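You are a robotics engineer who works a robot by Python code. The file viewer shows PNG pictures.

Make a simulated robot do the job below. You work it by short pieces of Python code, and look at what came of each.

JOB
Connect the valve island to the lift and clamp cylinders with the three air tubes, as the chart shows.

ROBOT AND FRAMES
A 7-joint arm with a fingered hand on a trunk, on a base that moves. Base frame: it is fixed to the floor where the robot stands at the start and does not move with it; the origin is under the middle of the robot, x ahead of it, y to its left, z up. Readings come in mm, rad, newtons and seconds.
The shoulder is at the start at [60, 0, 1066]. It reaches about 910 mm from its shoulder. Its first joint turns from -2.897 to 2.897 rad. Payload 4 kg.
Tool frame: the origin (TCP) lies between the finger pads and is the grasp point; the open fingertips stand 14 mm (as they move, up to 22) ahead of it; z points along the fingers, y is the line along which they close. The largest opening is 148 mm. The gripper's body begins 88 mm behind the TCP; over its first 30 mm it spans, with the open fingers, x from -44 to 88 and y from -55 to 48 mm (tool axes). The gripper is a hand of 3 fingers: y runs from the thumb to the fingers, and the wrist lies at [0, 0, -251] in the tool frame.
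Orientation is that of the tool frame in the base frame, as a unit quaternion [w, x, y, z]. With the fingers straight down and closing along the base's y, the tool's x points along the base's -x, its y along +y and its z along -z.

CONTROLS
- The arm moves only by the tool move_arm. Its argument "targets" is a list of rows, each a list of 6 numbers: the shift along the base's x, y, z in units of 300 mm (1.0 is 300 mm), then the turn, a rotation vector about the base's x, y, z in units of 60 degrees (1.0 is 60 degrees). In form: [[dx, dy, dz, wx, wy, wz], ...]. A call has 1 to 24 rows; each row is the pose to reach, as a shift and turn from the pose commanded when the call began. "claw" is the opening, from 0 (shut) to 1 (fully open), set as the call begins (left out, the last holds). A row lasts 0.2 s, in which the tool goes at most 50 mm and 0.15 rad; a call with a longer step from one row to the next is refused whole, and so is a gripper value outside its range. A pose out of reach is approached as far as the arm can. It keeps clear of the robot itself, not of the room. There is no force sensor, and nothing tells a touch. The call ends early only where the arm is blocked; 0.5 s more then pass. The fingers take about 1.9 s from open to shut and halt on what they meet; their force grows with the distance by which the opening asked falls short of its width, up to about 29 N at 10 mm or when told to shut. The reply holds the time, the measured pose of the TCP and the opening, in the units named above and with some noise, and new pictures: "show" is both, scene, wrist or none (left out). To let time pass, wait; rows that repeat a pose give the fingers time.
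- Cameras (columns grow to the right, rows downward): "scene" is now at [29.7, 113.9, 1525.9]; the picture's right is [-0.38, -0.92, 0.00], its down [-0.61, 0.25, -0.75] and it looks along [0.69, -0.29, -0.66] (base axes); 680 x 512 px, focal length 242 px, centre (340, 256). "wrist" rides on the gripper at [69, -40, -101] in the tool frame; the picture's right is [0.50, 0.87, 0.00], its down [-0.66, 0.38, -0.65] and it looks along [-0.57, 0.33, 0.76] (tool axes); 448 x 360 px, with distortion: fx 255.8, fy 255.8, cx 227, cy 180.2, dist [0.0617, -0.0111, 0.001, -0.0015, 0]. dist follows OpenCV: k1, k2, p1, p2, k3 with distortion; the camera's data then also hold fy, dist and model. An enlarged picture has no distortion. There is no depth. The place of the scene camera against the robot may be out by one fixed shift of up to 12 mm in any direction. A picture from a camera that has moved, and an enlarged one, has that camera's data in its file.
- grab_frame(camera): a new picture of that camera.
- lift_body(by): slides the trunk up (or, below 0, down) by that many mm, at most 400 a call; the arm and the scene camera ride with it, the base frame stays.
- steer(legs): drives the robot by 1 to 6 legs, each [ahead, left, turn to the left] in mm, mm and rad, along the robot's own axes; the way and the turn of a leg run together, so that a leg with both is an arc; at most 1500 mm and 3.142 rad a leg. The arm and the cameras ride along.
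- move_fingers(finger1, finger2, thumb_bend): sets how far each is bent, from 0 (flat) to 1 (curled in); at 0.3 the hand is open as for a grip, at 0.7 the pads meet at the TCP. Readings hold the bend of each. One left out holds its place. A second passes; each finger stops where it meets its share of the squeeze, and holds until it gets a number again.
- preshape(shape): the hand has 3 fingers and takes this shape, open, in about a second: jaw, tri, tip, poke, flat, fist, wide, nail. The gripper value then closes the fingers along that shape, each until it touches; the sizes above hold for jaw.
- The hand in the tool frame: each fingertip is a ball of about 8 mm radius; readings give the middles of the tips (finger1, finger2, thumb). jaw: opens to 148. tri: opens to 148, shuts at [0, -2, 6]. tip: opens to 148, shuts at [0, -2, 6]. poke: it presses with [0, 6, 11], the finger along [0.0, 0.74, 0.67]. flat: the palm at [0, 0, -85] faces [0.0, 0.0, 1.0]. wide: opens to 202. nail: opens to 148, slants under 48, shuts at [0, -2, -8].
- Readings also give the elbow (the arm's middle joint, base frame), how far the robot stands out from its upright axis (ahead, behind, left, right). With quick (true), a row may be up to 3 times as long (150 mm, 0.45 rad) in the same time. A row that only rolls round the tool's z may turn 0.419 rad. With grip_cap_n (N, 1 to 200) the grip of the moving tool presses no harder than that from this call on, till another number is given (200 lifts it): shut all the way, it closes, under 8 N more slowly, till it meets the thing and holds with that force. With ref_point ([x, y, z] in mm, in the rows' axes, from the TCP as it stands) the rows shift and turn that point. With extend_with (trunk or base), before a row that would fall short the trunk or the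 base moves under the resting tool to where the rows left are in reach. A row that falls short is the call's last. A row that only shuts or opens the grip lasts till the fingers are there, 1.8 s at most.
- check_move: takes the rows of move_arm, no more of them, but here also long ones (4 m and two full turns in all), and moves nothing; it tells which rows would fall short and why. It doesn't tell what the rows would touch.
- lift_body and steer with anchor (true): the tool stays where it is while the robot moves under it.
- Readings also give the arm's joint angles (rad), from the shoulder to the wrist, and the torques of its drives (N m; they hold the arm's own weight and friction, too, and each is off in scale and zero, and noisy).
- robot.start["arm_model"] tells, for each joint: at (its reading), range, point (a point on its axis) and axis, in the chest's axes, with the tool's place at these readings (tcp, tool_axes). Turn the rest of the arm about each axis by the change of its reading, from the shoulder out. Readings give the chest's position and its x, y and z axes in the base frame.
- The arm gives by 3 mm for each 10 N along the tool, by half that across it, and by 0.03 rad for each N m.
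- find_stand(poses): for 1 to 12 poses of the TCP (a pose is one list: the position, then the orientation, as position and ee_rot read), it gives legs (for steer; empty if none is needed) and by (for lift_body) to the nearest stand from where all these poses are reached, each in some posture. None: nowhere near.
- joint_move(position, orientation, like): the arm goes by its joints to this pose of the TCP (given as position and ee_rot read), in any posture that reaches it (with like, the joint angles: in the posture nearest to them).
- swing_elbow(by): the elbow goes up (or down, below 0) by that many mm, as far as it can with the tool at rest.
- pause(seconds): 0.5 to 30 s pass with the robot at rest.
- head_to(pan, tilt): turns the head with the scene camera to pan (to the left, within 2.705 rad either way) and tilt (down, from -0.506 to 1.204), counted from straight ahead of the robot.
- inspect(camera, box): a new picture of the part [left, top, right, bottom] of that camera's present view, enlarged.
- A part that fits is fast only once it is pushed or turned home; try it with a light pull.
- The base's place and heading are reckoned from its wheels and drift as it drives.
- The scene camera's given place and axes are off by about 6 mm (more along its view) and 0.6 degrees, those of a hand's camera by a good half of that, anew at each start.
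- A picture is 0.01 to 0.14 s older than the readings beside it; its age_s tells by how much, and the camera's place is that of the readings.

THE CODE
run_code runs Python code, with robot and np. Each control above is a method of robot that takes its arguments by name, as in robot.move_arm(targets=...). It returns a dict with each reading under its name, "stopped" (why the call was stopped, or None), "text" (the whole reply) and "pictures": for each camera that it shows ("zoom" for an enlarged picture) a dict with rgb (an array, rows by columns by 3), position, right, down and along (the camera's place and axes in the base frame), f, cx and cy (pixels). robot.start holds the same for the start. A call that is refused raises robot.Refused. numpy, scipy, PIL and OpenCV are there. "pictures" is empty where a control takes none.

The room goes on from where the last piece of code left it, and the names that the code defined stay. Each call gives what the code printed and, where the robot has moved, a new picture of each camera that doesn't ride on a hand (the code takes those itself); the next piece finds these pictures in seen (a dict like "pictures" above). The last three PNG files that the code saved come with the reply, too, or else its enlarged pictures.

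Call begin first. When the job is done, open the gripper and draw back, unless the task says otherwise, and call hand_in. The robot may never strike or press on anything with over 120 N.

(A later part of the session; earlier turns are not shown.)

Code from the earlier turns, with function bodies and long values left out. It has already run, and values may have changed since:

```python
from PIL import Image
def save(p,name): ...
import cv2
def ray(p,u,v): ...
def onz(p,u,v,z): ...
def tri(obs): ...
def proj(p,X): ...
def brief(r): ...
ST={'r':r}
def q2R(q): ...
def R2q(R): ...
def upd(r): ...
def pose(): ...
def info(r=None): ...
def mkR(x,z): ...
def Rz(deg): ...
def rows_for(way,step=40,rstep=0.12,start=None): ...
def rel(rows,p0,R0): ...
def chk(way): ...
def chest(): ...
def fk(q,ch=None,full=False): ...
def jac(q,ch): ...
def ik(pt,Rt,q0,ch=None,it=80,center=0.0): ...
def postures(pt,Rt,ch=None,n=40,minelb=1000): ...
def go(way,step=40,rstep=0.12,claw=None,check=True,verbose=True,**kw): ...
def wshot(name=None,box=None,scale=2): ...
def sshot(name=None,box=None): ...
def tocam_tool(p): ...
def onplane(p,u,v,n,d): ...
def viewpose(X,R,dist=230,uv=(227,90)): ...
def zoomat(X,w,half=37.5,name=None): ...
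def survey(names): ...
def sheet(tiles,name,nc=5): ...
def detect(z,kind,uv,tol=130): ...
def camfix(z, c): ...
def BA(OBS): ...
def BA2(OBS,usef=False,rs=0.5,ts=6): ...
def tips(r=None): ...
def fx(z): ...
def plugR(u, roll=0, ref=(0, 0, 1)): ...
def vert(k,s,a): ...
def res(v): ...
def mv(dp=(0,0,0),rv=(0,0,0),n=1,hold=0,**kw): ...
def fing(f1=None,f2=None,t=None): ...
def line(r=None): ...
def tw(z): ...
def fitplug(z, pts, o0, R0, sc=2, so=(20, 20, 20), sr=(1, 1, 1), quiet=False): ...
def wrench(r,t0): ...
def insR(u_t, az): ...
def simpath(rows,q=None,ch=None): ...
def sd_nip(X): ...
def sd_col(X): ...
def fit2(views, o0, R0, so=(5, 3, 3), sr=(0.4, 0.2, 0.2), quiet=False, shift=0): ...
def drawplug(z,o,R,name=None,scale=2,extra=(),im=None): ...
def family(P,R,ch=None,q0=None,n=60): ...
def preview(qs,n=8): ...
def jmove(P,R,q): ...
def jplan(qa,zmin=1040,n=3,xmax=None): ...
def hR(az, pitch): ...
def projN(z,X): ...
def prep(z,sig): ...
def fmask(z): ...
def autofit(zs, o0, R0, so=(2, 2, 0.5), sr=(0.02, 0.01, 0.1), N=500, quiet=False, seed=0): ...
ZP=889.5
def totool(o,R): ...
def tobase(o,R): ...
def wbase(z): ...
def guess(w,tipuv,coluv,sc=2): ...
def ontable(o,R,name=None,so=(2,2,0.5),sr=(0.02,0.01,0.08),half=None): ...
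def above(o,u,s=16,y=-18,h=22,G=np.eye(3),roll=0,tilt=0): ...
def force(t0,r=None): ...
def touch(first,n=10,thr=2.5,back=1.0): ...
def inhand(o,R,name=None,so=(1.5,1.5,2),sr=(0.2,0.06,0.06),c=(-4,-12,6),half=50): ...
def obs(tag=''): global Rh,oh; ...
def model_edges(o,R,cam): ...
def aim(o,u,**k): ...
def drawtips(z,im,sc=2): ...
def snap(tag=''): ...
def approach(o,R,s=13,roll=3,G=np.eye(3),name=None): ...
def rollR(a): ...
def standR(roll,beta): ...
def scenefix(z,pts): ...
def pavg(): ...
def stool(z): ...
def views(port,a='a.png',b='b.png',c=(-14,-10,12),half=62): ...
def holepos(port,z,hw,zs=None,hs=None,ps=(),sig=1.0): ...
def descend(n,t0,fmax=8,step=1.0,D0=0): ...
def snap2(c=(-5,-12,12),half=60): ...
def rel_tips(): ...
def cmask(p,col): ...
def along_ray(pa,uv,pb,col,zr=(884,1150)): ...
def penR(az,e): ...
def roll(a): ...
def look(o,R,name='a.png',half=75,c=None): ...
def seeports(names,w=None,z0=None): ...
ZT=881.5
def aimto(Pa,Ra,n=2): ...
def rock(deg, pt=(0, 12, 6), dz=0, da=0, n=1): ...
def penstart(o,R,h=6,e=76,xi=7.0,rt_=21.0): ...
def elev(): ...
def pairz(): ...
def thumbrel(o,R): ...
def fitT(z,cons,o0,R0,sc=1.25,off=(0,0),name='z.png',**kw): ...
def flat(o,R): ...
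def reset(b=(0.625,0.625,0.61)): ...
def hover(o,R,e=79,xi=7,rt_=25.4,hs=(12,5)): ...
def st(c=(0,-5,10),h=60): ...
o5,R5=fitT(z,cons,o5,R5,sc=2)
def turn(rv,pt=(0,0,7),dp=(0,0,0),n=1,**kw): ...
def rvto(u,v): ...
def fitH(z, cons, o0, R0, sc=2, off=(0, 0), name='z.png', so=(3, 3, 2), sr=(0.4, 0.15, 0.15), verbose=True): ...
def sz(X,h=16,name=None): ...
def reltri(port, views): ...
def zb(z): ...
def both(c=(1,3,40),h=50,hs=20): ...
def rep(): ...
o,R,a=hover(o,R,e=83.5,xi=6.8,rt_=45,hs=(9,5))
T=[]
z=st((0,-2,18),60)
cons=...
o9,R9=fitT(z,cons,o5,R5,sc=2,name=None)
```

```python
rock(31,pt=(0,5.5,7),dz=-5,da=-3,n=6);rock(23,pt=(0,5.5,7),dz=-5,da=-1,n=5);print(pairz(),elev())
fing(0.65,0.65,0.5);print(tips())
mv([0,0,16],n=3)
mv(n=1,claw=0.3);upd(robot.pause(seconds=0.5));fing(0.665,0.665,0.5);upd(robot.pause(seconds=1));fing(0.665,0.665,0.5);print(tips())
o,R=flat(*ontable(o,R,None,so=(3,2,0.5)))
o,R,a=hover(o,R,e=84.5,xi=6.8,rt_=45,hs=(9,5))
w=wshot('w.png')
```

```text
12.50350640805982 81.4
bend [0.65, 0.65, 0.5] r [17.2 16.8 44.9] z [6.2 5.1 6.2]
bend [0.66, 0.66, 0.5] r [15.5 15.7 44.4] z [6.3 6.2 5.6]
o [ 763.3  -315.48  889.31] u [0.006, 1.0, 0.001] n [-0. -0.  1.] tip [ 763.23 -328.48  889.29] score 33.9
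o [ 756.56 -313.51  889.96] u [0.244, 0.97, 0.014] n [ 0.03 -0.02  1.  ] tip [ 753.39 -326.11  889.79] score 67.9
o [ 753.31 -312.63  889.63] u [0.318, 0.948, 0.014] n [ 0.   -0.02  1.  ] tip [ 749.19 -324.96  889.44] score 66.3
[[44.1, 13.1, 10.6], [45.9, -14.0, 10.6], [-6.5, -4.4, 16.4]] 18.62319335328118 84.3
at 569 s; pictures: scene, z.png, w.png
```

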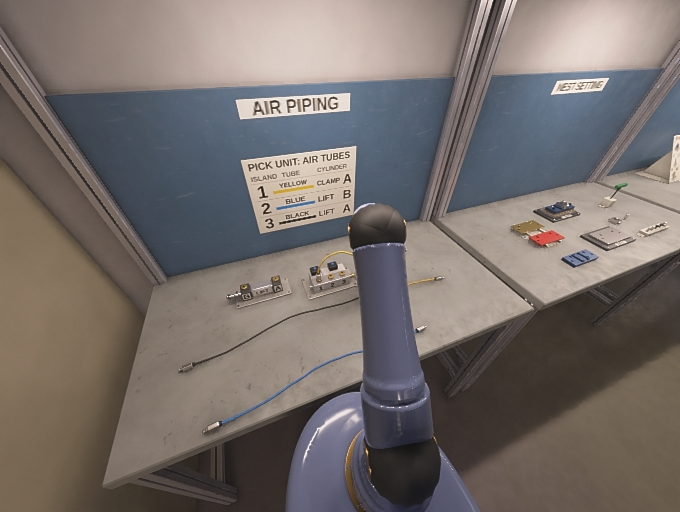

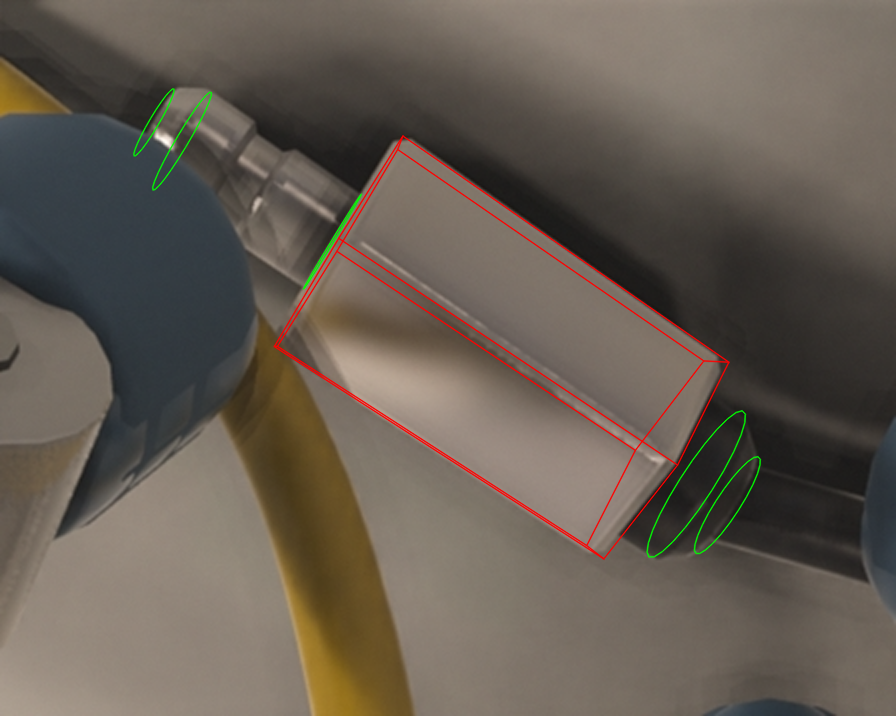

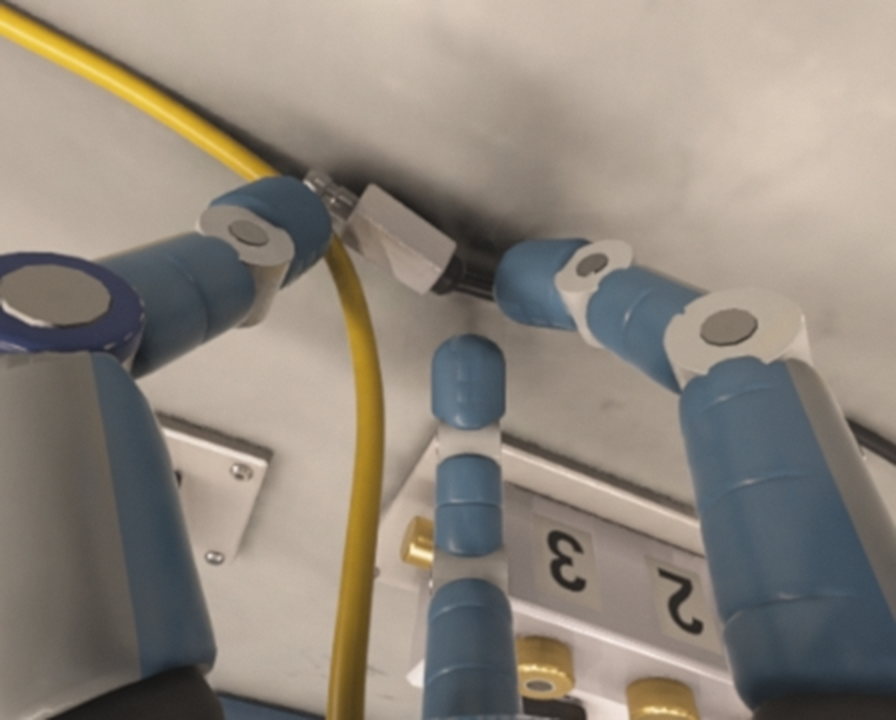

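```python
wb=wbase(w)
A=onz(wb,462/2,280/2,ZP);B=onz(wb,495/2,288/2,ZP-0.3);print(A,B,o+R[:,0]*31.7)
u=np.array([0.03,1,0]);c=o+R[:,0]*31.7+u*16
Rp=penR(268,72);a=-u/np.linalg.norm(u)
mv([0,0,8],n=2)
Pp=np.array([c[0],c[1],ZT+10.5])-Rp@np.array([0,7,6.2])
aimto(Pp+[0,0,10],Rp,4);T=[];snap2((0,-10,14),80)
aimto(Pp,Rp,3);print(pairz());snap2((0,-10,14),80)
fing(0.70,0.70,0.5);print(tips());snap2((0,-10,14),80)
sheet(T,'a.png',2)
```

```text
[ 762.85 -281.47  889.5 ] [ 762.44 -272.35  889.2 ] [ 763.38 -282.57  889.5 ]
10.430180901975632
bend [0.69, 0.69, 0.5] r [ 9.2  9.4 46.1] z [6.2 7.1 6.2]
at 573 s; pictures: scene, a.png
```

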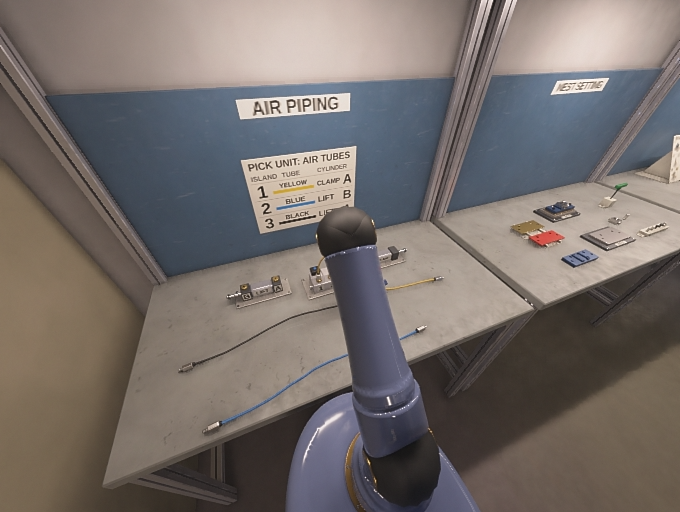

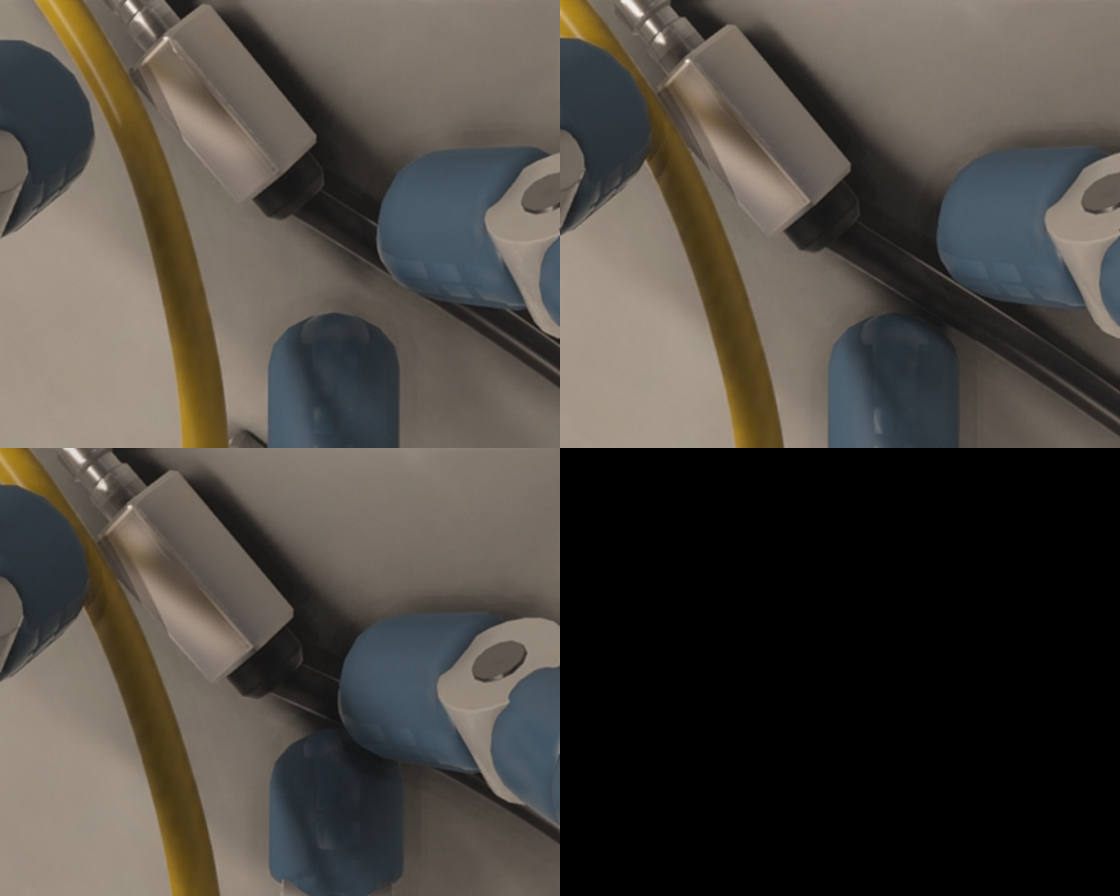

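```python
T=[]
fing(0.665,0.665,0.5);t0=np.array(ST['r']['joint torques'])
mv([0,0,-2.2],n=2);print(pairz(),force(t0),tips());snap2((0,-10,14),80)
fing(0.70,0.70,0.5);print(pairz(),force(t0),tips());snap2((0,-10,14),80)
mv([0,0,3],n=2);mv([-25,5,0],n=4);snap2((0,-10,14),80)
sheet(T,'a.png',2)
```

```text
9.254244673367225 [ 0.   -0.14  2.01] bend [0.66, 0.66, 0.49] r [15.4 15.1 47. ] z [6.1 5.4 6.2]
8.993288364789805 [-0.09  0.61 -1.14] bend [0.68, 0.68, 0.5] r [10.3 10.3 46. ] z [6.9 6.9 6.9]
at 579 s; pictures: scene, a.png
```

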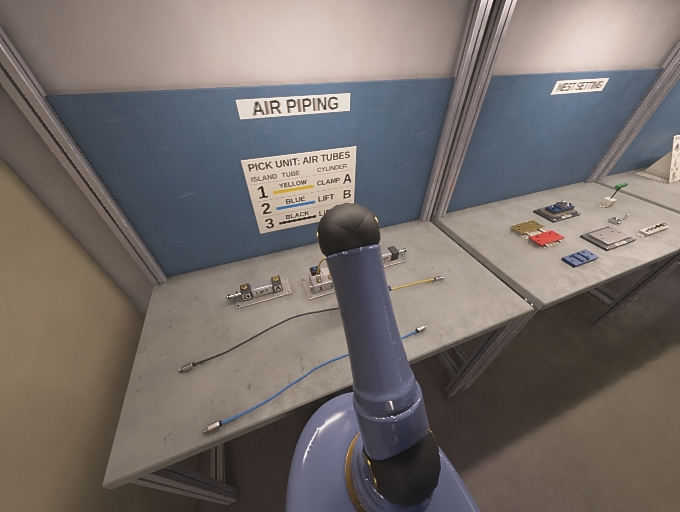

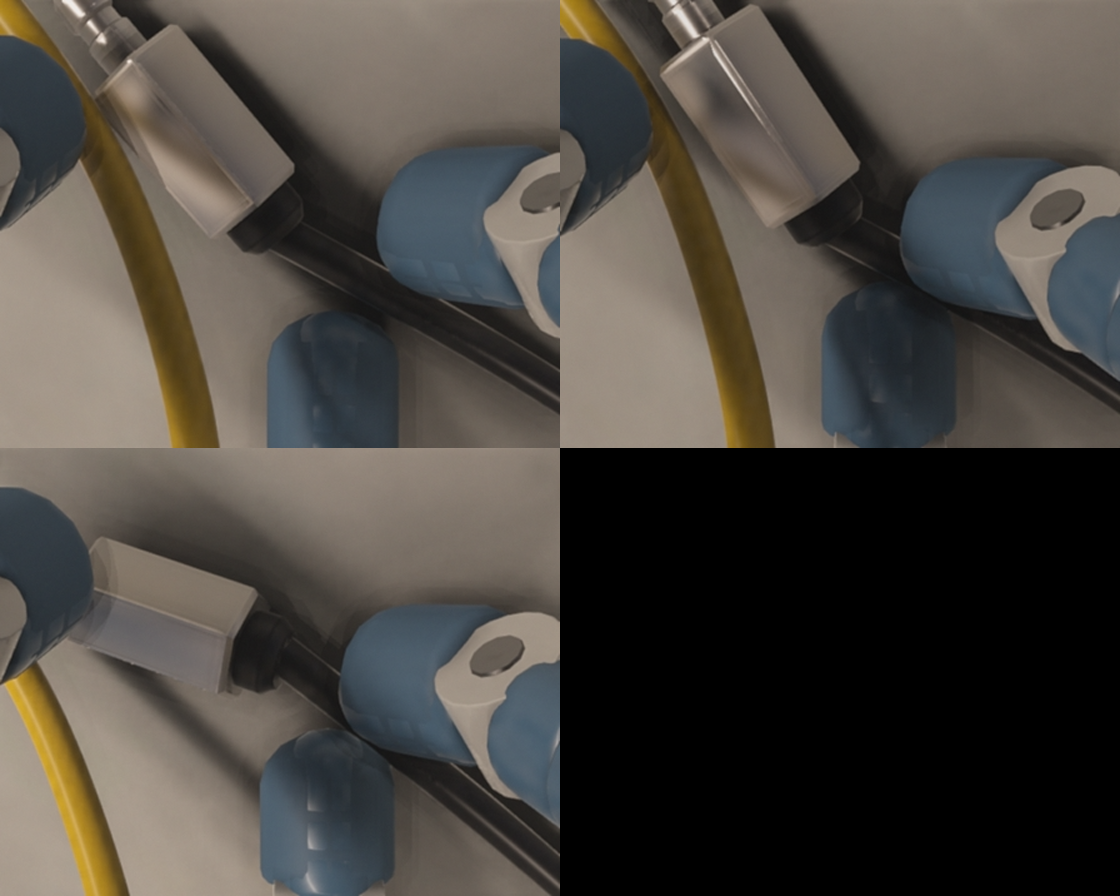

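```python
T=[]
mv([-32,8,0],n=5);snap2((0,-10,14),80)
mv([-6,38,0],n=6);snap2((0,-10,14),80)
mv([0,0,-2],n=2);fing(0.65,0.65,0.5);snap2((0,-10,14),80);print(pairz(),tips())
mv([0,0,22],n=3)
sheet(T,'a.png',2);w=wshot('w.png');info()
```

```text
8.185644205177027 bend [0.65, 0.65, 0.5] r [16.8 15.8 44.8] z [7.4 5.8 5.4]
t 584.6 pos [700.6, -219.3, 920.5] x [-0.999, 0.037, 0.006] z [-0.018, -0.312, -0.95] open 40.7 stop None
  J [-0.126, 0.529, -0.384, 2.063, -0.236, 0.515, -1.635] elbow [520.3, -31.9, 1406.2] base [259.7, -17.8, -0.103] chestz 1129.3
at 585 s; pictures: scene, a.png, w.png
```

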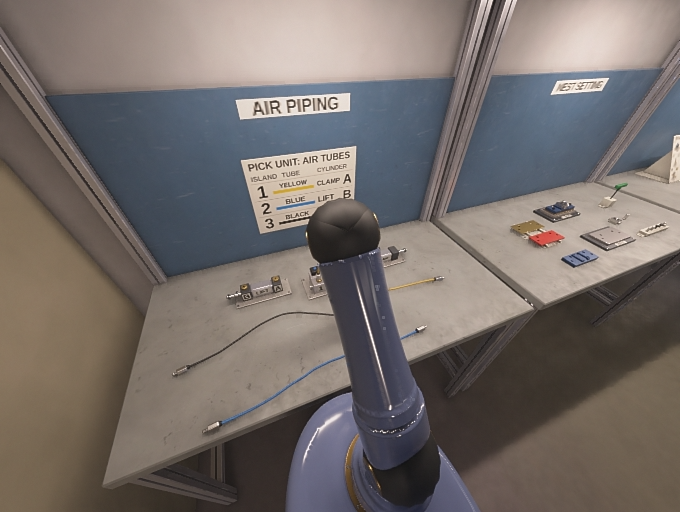

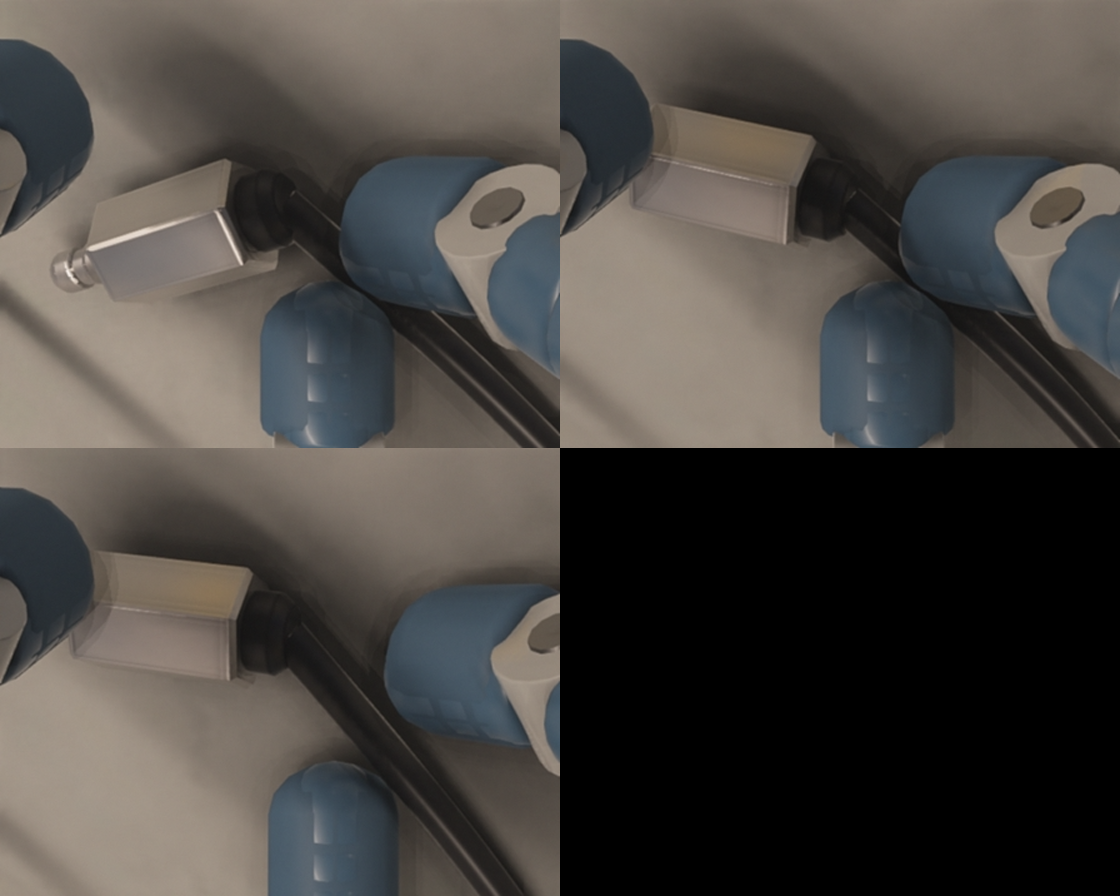

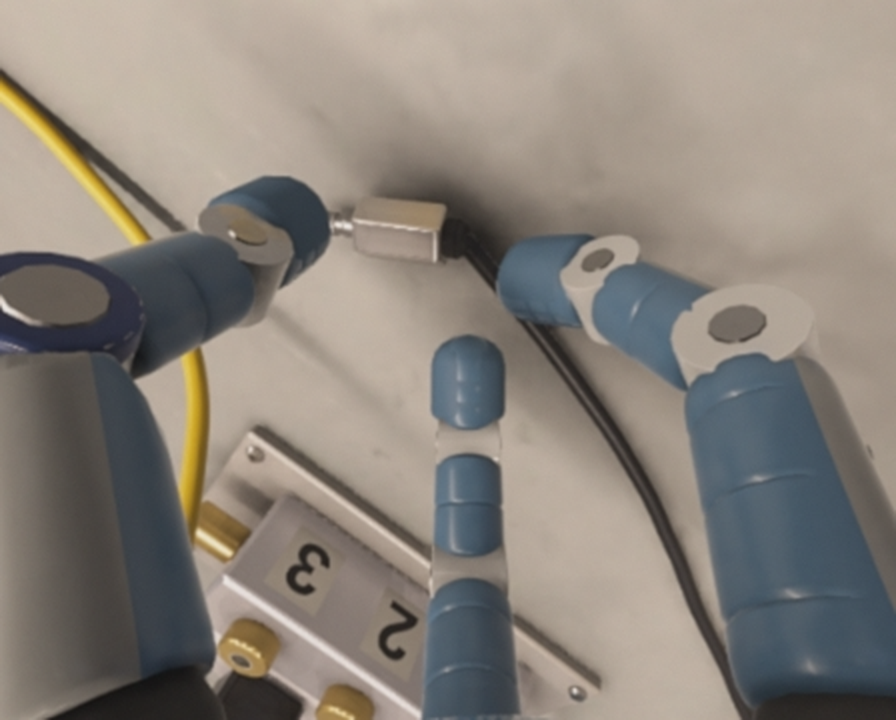

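```python
wb=wbase(w)
o,R=guess(wb,(322,221),(468,241));o,R=flat(*ontable(o,R,'z.png',so=(3,3,0.5),sr=(0.05,0.01,0.15)))
for uv in [(470,247),(497,282),(545,340),(600,420),(650,505),(700,625)]: print(onz(wb,uv[0]/2,uv[1]/2,ZT+(8 if uv[0]<500 else 5 if uv[0]<560 else 3)))
print(np.degrees(np.arctan2(R[1,0],R[0,0])),o+31.7*R[:,0])
```

```text
len 45.6
o [ 707.89 -258.76  889.36] u [-0.489, 0.872, -0.002] n [0.1  0.06 0.99] tip [ 714.24 -270.1   889.39] score 38.2
[ 696.19 -231.49  889.5 ]
[ 700.65 -219.44  889.5 ]
[ 709.51 -196.85  886.5 ]
[ 724.29 -165.09  884.5 ]
[ 742.62 -130.    884.5 ]
[778.69 -76.92 884.5 ]
119.26306285128285 [ 692.39 -231.1   889.5 ]
at 585 s; pictures: z.png
```

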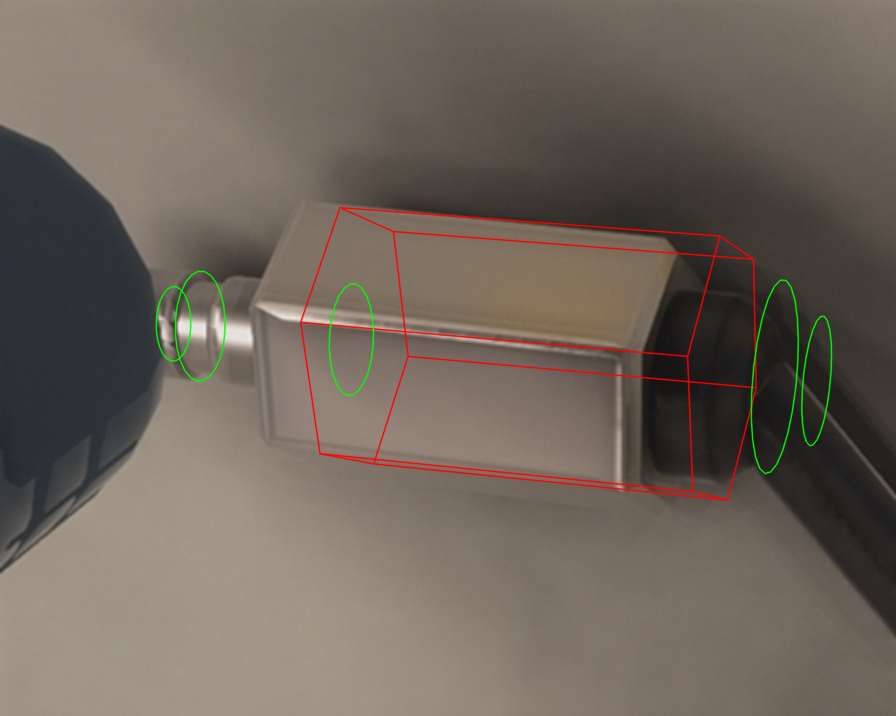

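```python
root=np.array([695.5,-234,ZT+10.5]);Rp=penR(268,107);th=np.array([0,-45,6.])
def arcpt(ang,rad=38,dz=0): return root+rad*np.array([np.cos(np.radians(ang)),np.sin(np.radians(ang)),0])+[0,0,dz]-Rp@th
go([(arcpt(-36,dz=22),Rp),(arcpt(-36),Rp)],step=12,verbose=False)
T=[];snap2((5,-25,14),90)
go([(arcpt(x),Rp) for x in (-45,-55,-65,-75,-85)],step=4,verbose=False);snap2((5,-25,14),90)
sheet(T,'a.png',2)
```

```text
at 589 s; pictures: scene, a.png
```

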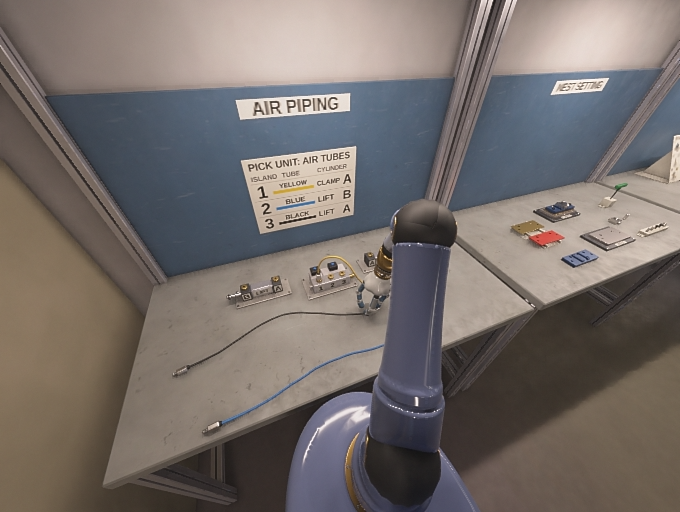

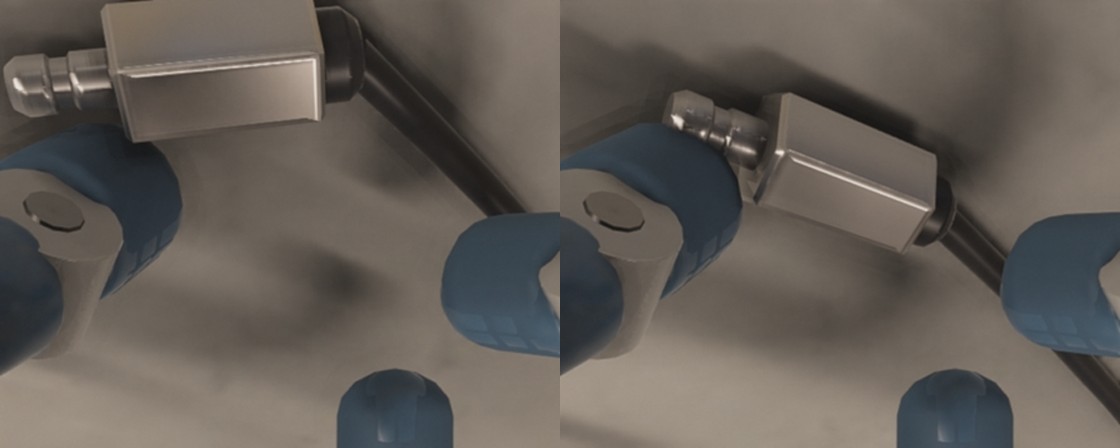

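```python
T=[]
go([(arcpt(x,dz=-0.7),Rp) for x in (-90,-96,-103)],step=4,verbose=False);snap2((5,-25,14),90)
mv([4,0,0],n=1);mv([0,0,25],n=3)
o=np.array([688.,-264,ZP]);R=plugR([np.cos(np.radians(72)),np.sin(np.radians(72)),0])
P,Rp,a=penstart(o,R,18,84.5,7,45);go([(P,Rp)],verbose=False)
mv(n=1,claw=0.3);upd(robot.pause(seconds=0.5));fing(0.665,0.665,0.5);upd(robot.pause(seconds=1));fing(0.665,0.665,0.5);print(tips())
w=wshot('w.png');sheet(T,'a.png',2)
```

```text
bend [0.66, 0.66, 0.5] r [15.3 16.1 45.8] z [6.1 6.1 5.7]
at 597 s; pictures: scene, w.png, a.png
```

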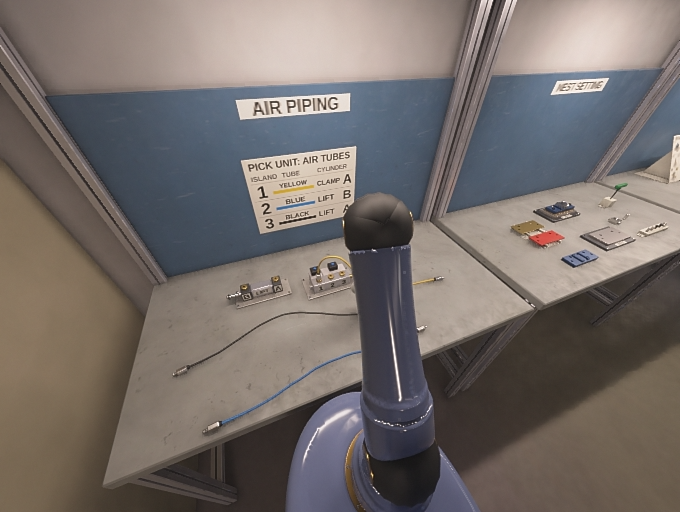

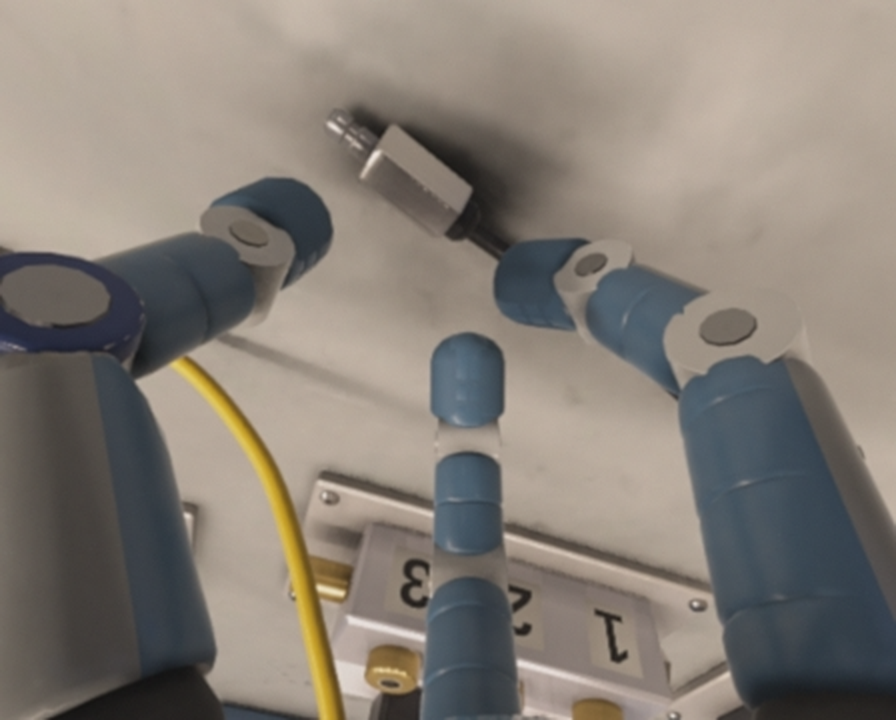

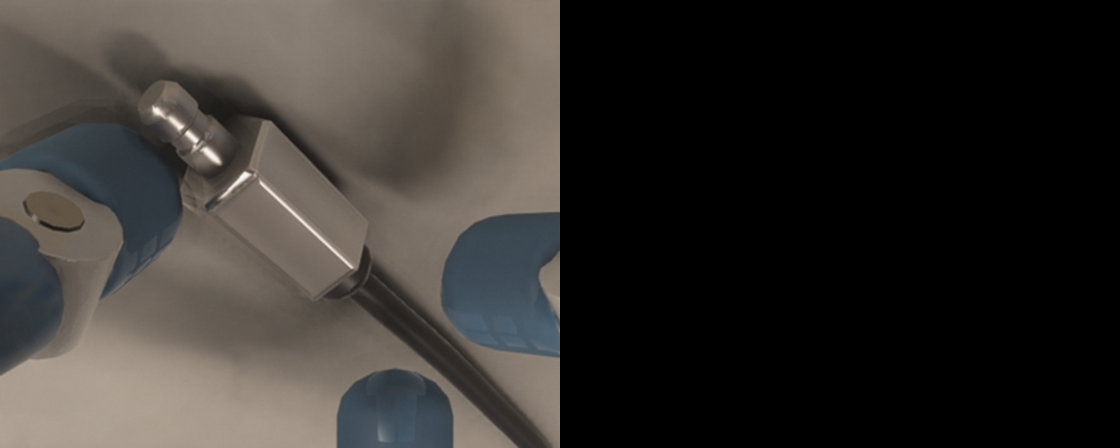

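```python
o,R=guess(wbase(w),(330,116),(473,233));o,R=flat(*ontable(o,R,None,so=(3,3,0.5),sr=(0.03,0.01,0.12)))
fing(0.665,0.665,0.513)
o,R,a=hover(o,R,e=84.5,xi=6.8,rt_=43,hs=(14,9,5))
T=[];t0=np.array(ST['r']['joint torques']);st((0,-14,12),80);sheet(T,'a.png',2)
```

```text
len 46.0
o [ 676.63 -262.05  890.25] u [0.422, 0.907, 0.011] n [ 0.   -0.01  1.  ] tip [ 671.14 -273.84  890.11] score 67.3
o [ 675.28 -262.44  889.65] u [0.41, 0.912, 0.011] n [ 0.   -0.01  1.  ] tip [ 669.95 -274.3   889.5 ] score 62.8
o [ 675.73 -260.7   889.78] u [0.413, 0.911, 0.008] n [ 0.01 -0.01  1.  ] tip [ 670.36 -272.54  889.68] score 57.9
o [ 675.3  -261.03  889.69] u [0.414, 0.91, 0.006] n [ 0.   -0.01  1.  ] tip [ 669.92 -272.86  889.61] score 56.6
[[43.4, 13.1, 11.2], [43.2, -14.2, 11.0], [-7.1, 0.5, 15.9]] 19.10078007970776 84.6
[[43.4, 13.1, 11.2], [43.2, -14.2, 11.0], [-7.1, 0.5, 15.9]] 19.1 [-0. -0. -0.] bend [0.66, 0.66, 0.51] r [15.3 16.1 42.8] z [6.1 6.1 6. ] 84.6
at 601 s; pictures: scene, z.png, a.png
```

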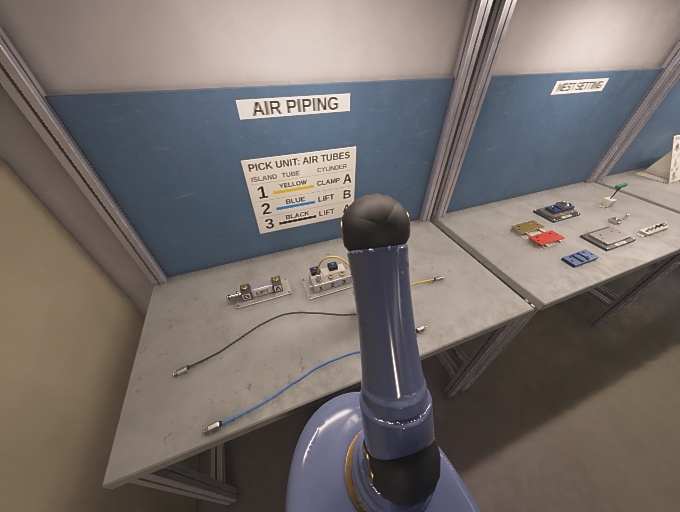

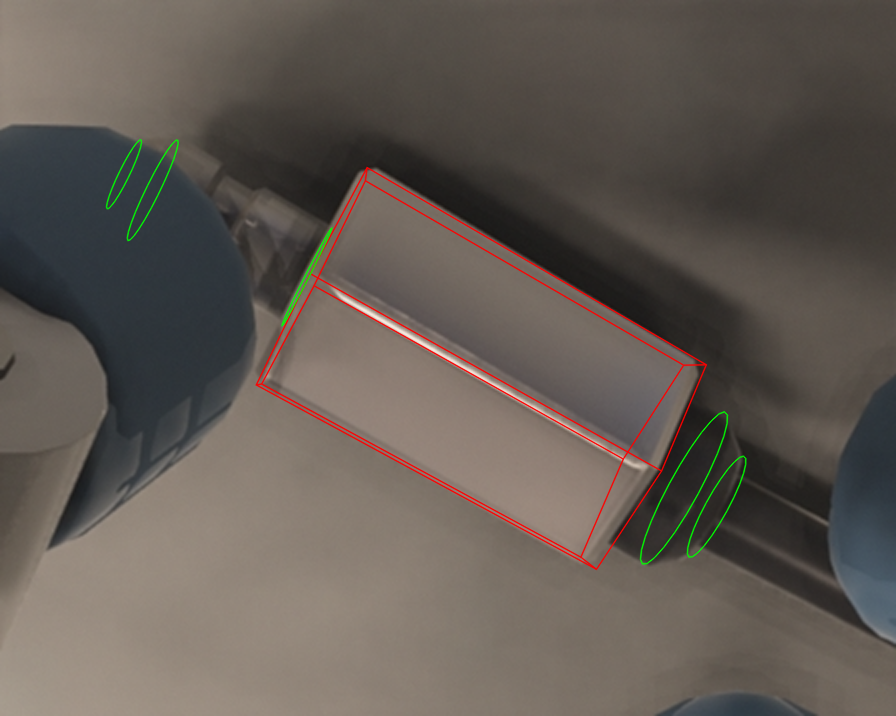

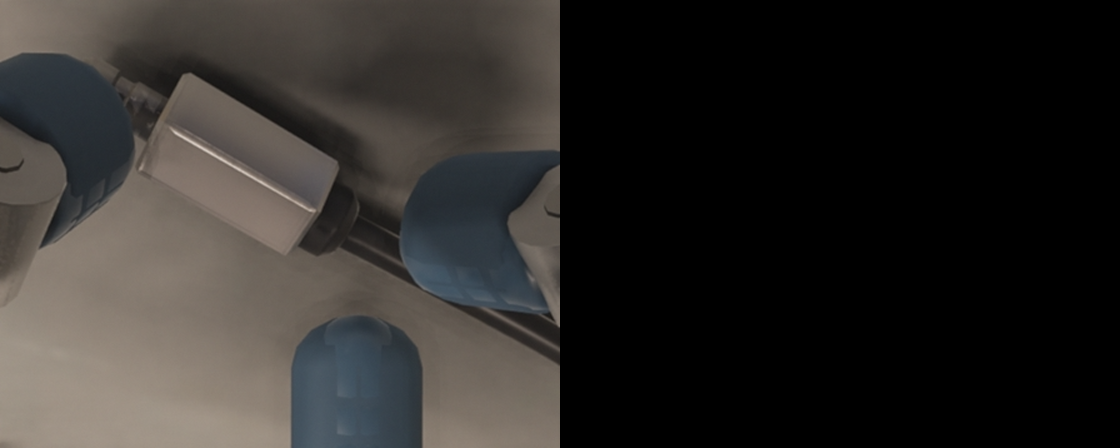

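```python
T=[]
mv([0,0,-4.5],n=3);t0=np.array(ST['r']['joint torques']);st((0,-14,12),80)
mv([0,0,-(pairz()-11.7)],n=2);st((0,-14,12),80)
mv([0,0,-(pairz()-9.8)],n=2);st((0,-14,12),80)
fing(0.695,0.695,0.518);z=st((0,-14,12),80)
sheet(T,'a.png',2)
```

```text
[[43.9, 12.6, 6.0], [43.8, -14.7, 5.8], [-6.5, -0.0, 10.7]] 13.9 [-0. -0. -0.] bend [0.66, 0.66, 0.51] r [15.3 16.1 42.8] z [6.1 6.1 6. ] 84.6
[[43.2, 12.7, 5.1], [43.0, -14.6, 5.0], [-7.3, 0.1, 9.9]] 13.0 [ 0.3 -0.4 -0.9] bend [0.66, 0.66, 0.51] r [15.3 16.1 42.8] z [6.1 6.1 6. ] 84.6
[[43.5, 12.1, 1.2], [43.4, -15.2, 1.1], [-6.9, -0.6, 6.2]] 9.2 [-0.2 -0.8  2.5] bend [0.66, 0.66, 0.51] r [15.3 16.1 42.8] z [6.1 6.1 6. ] 84.4
[[41.1, 9.3, 1.2], [43.0, -11.7, 0.7], [-5.7, -0.7, 5.9]] 9.0 [-0.5 -1.3  1.7] bend [0.68, 0.67, 0.52] r [11.3 13.6 41.3] z [6.6 6.9 6.6] 84.3
at 605 s; pictures: scene, a.png
```

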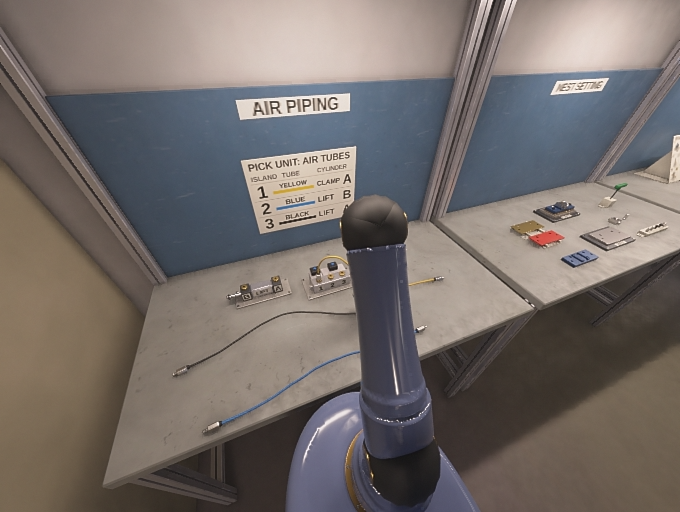

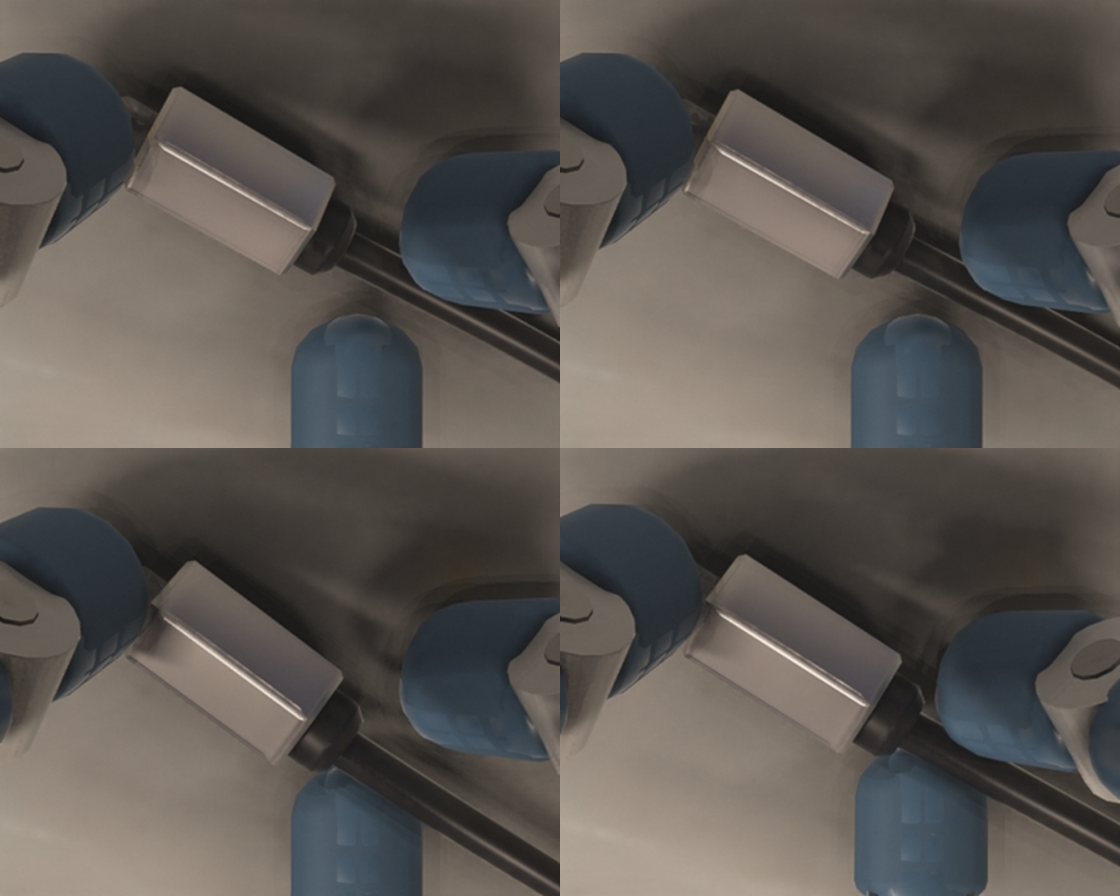

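```python
T=[]
rock(-10,pt=(0,5.5,7),dz=3,n=3);st((0,-10,12),80)
rock(-15,pt=(0,5.5,7),dz=4,da=1,n=3);st((0,-10,12),80)
rock(-16,pt=(0,5.5,7),dz=3,da=1.5,n=3);st((0,-5,16),70)
rock(-15,pt=(0,5.5,7),dz=3,da=1.5,n=3);z=st((0,-2,18),60)
sheet(T,'a.png',2);info()
Image.fromarray(cv2.resize(z['rgb'],None,fx=2,fy=2,interpolation=cv2.INTER_CUBIC)).save('z.png')
```

```text
[[40.7, 10.6, 3.9], [41.5, -10.9, 1.9], [-6.0, 0.1, 15.8]] 10.9 [ 0.8  1.1 -2.2] bend [0.68, 0.67, 0.51] r [10.9 12.7 43.8] z [5.6 7.3 6.7] 74.4
[[39.9, 9.3, 9.0], [40.0, -12.2, 6.9], [-2.3, -0.8, 32.4]] 16.0 [ 1.3  2.  -2.3] bend [0.68, 0.67, 0.51] r [10.9 12.7 43.8] z [5.6 7.3 6.7] 59.6
[[38.0, 9.1, 12.0], [37.5, -12.4, 10.0], [3.9, -1.0, 46.1]] 19.0 [ 1.6  2.7 -3.8] bend [0.68, 0.67, 0.51] r [10.9 12.7 43.8] z [5.6 7.3 6.7] 43.6
[[37.4, 10.1, 14.5], [36.1, -10.4, 12.3], [13.4, -0.4, 56.3]] 21.4 [ 1.8  2.7 -5.5] bend [0.68, 0.67, 0.51] r [10.9 11.8 43.8] z [5.6 7.7 6.7] 28.5
t 609.9 pos [692.4, -224.5, 910.7] x [-0.909, 0.417, 0.007] z [-0.37, -0.797, -0.477] open 34.9 stop None
  J [-0.654, 1.107, -0.744, 1.772, -0.358, 0.97, -0.881] elbow [600.9, 121.7, 1257.5] base [259.7, -17.8, -0.103] chestz 1129.4
at 610 s; pictures: scene, a.png, z.png
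```

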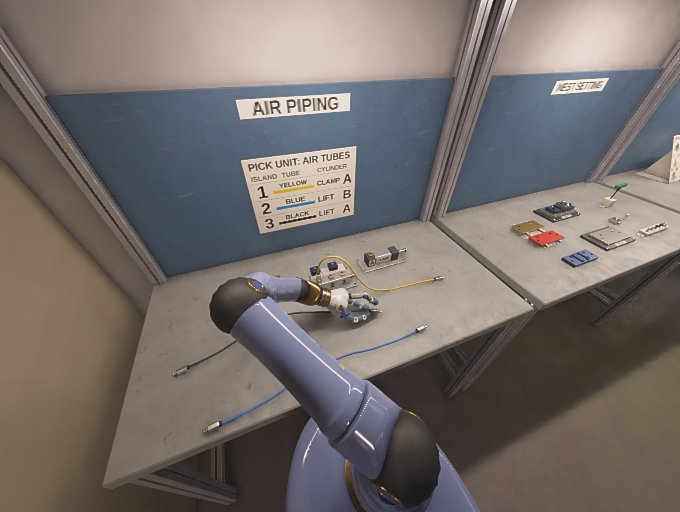

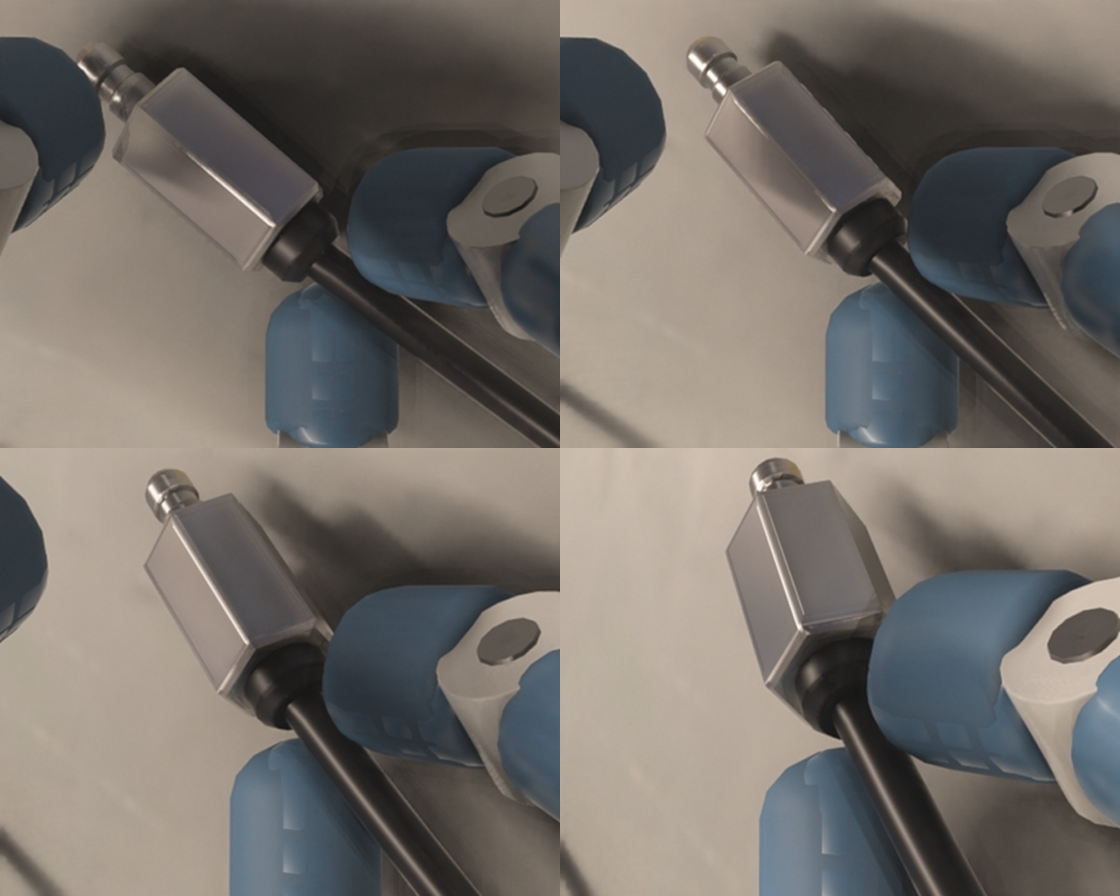

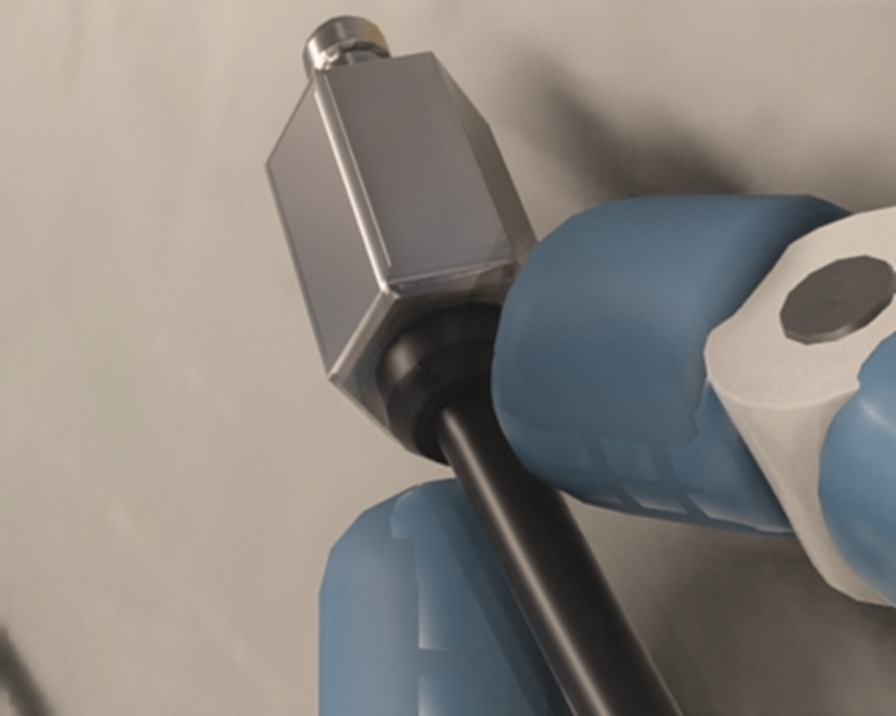

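```python
T=[]
fing(0.70,0.70,0.68);upd(robot.pause(seconds=1.5));st((0,-2,18),60)
mv(n=1,claw=0,grip_cap_n=10);upd(robot.pause(seconds=1));st((0,-2,18),60)
rock(15,pt=(0,0,7),dz=20,n=4);st((0,-2,25),60)
sheet(T,'a.png',2)
```

```text
[[37.0, 9.0, 13.8], [35.3, -10.4, 13.0], [29.0, -0.5, 28.6]] 21.4 [ 2.   3.1 -5.2] bend [0.68, 0.67, 0.68] r [10.2 11.4 12. ] z [6.1 7.9 6. ] 28.5
[[34.8, 6.9, 14.5], [34.0, -10.0, 13.9], [30.2, -0.9, 24.8]] 22.2 [ 1.9  3.1 -5.2] bend [0.69, 0.68, 0.7] r [ 7.6 10.3  8.1] z [7.7 8.6 6.8] 28.5
[[35.8, 6.4, 36.6], [35.3, -10.5, 35.9], [28.7, -1.4, 45.4]] 44.3 [ 1.6  2.6 -3.3] bend [0.69, 0.68, 0.7] r [ 7.6 10.3  8.1] z [7.7 8.6 6.8] 43.8
at 617 s; pictures: scene, a.png
```

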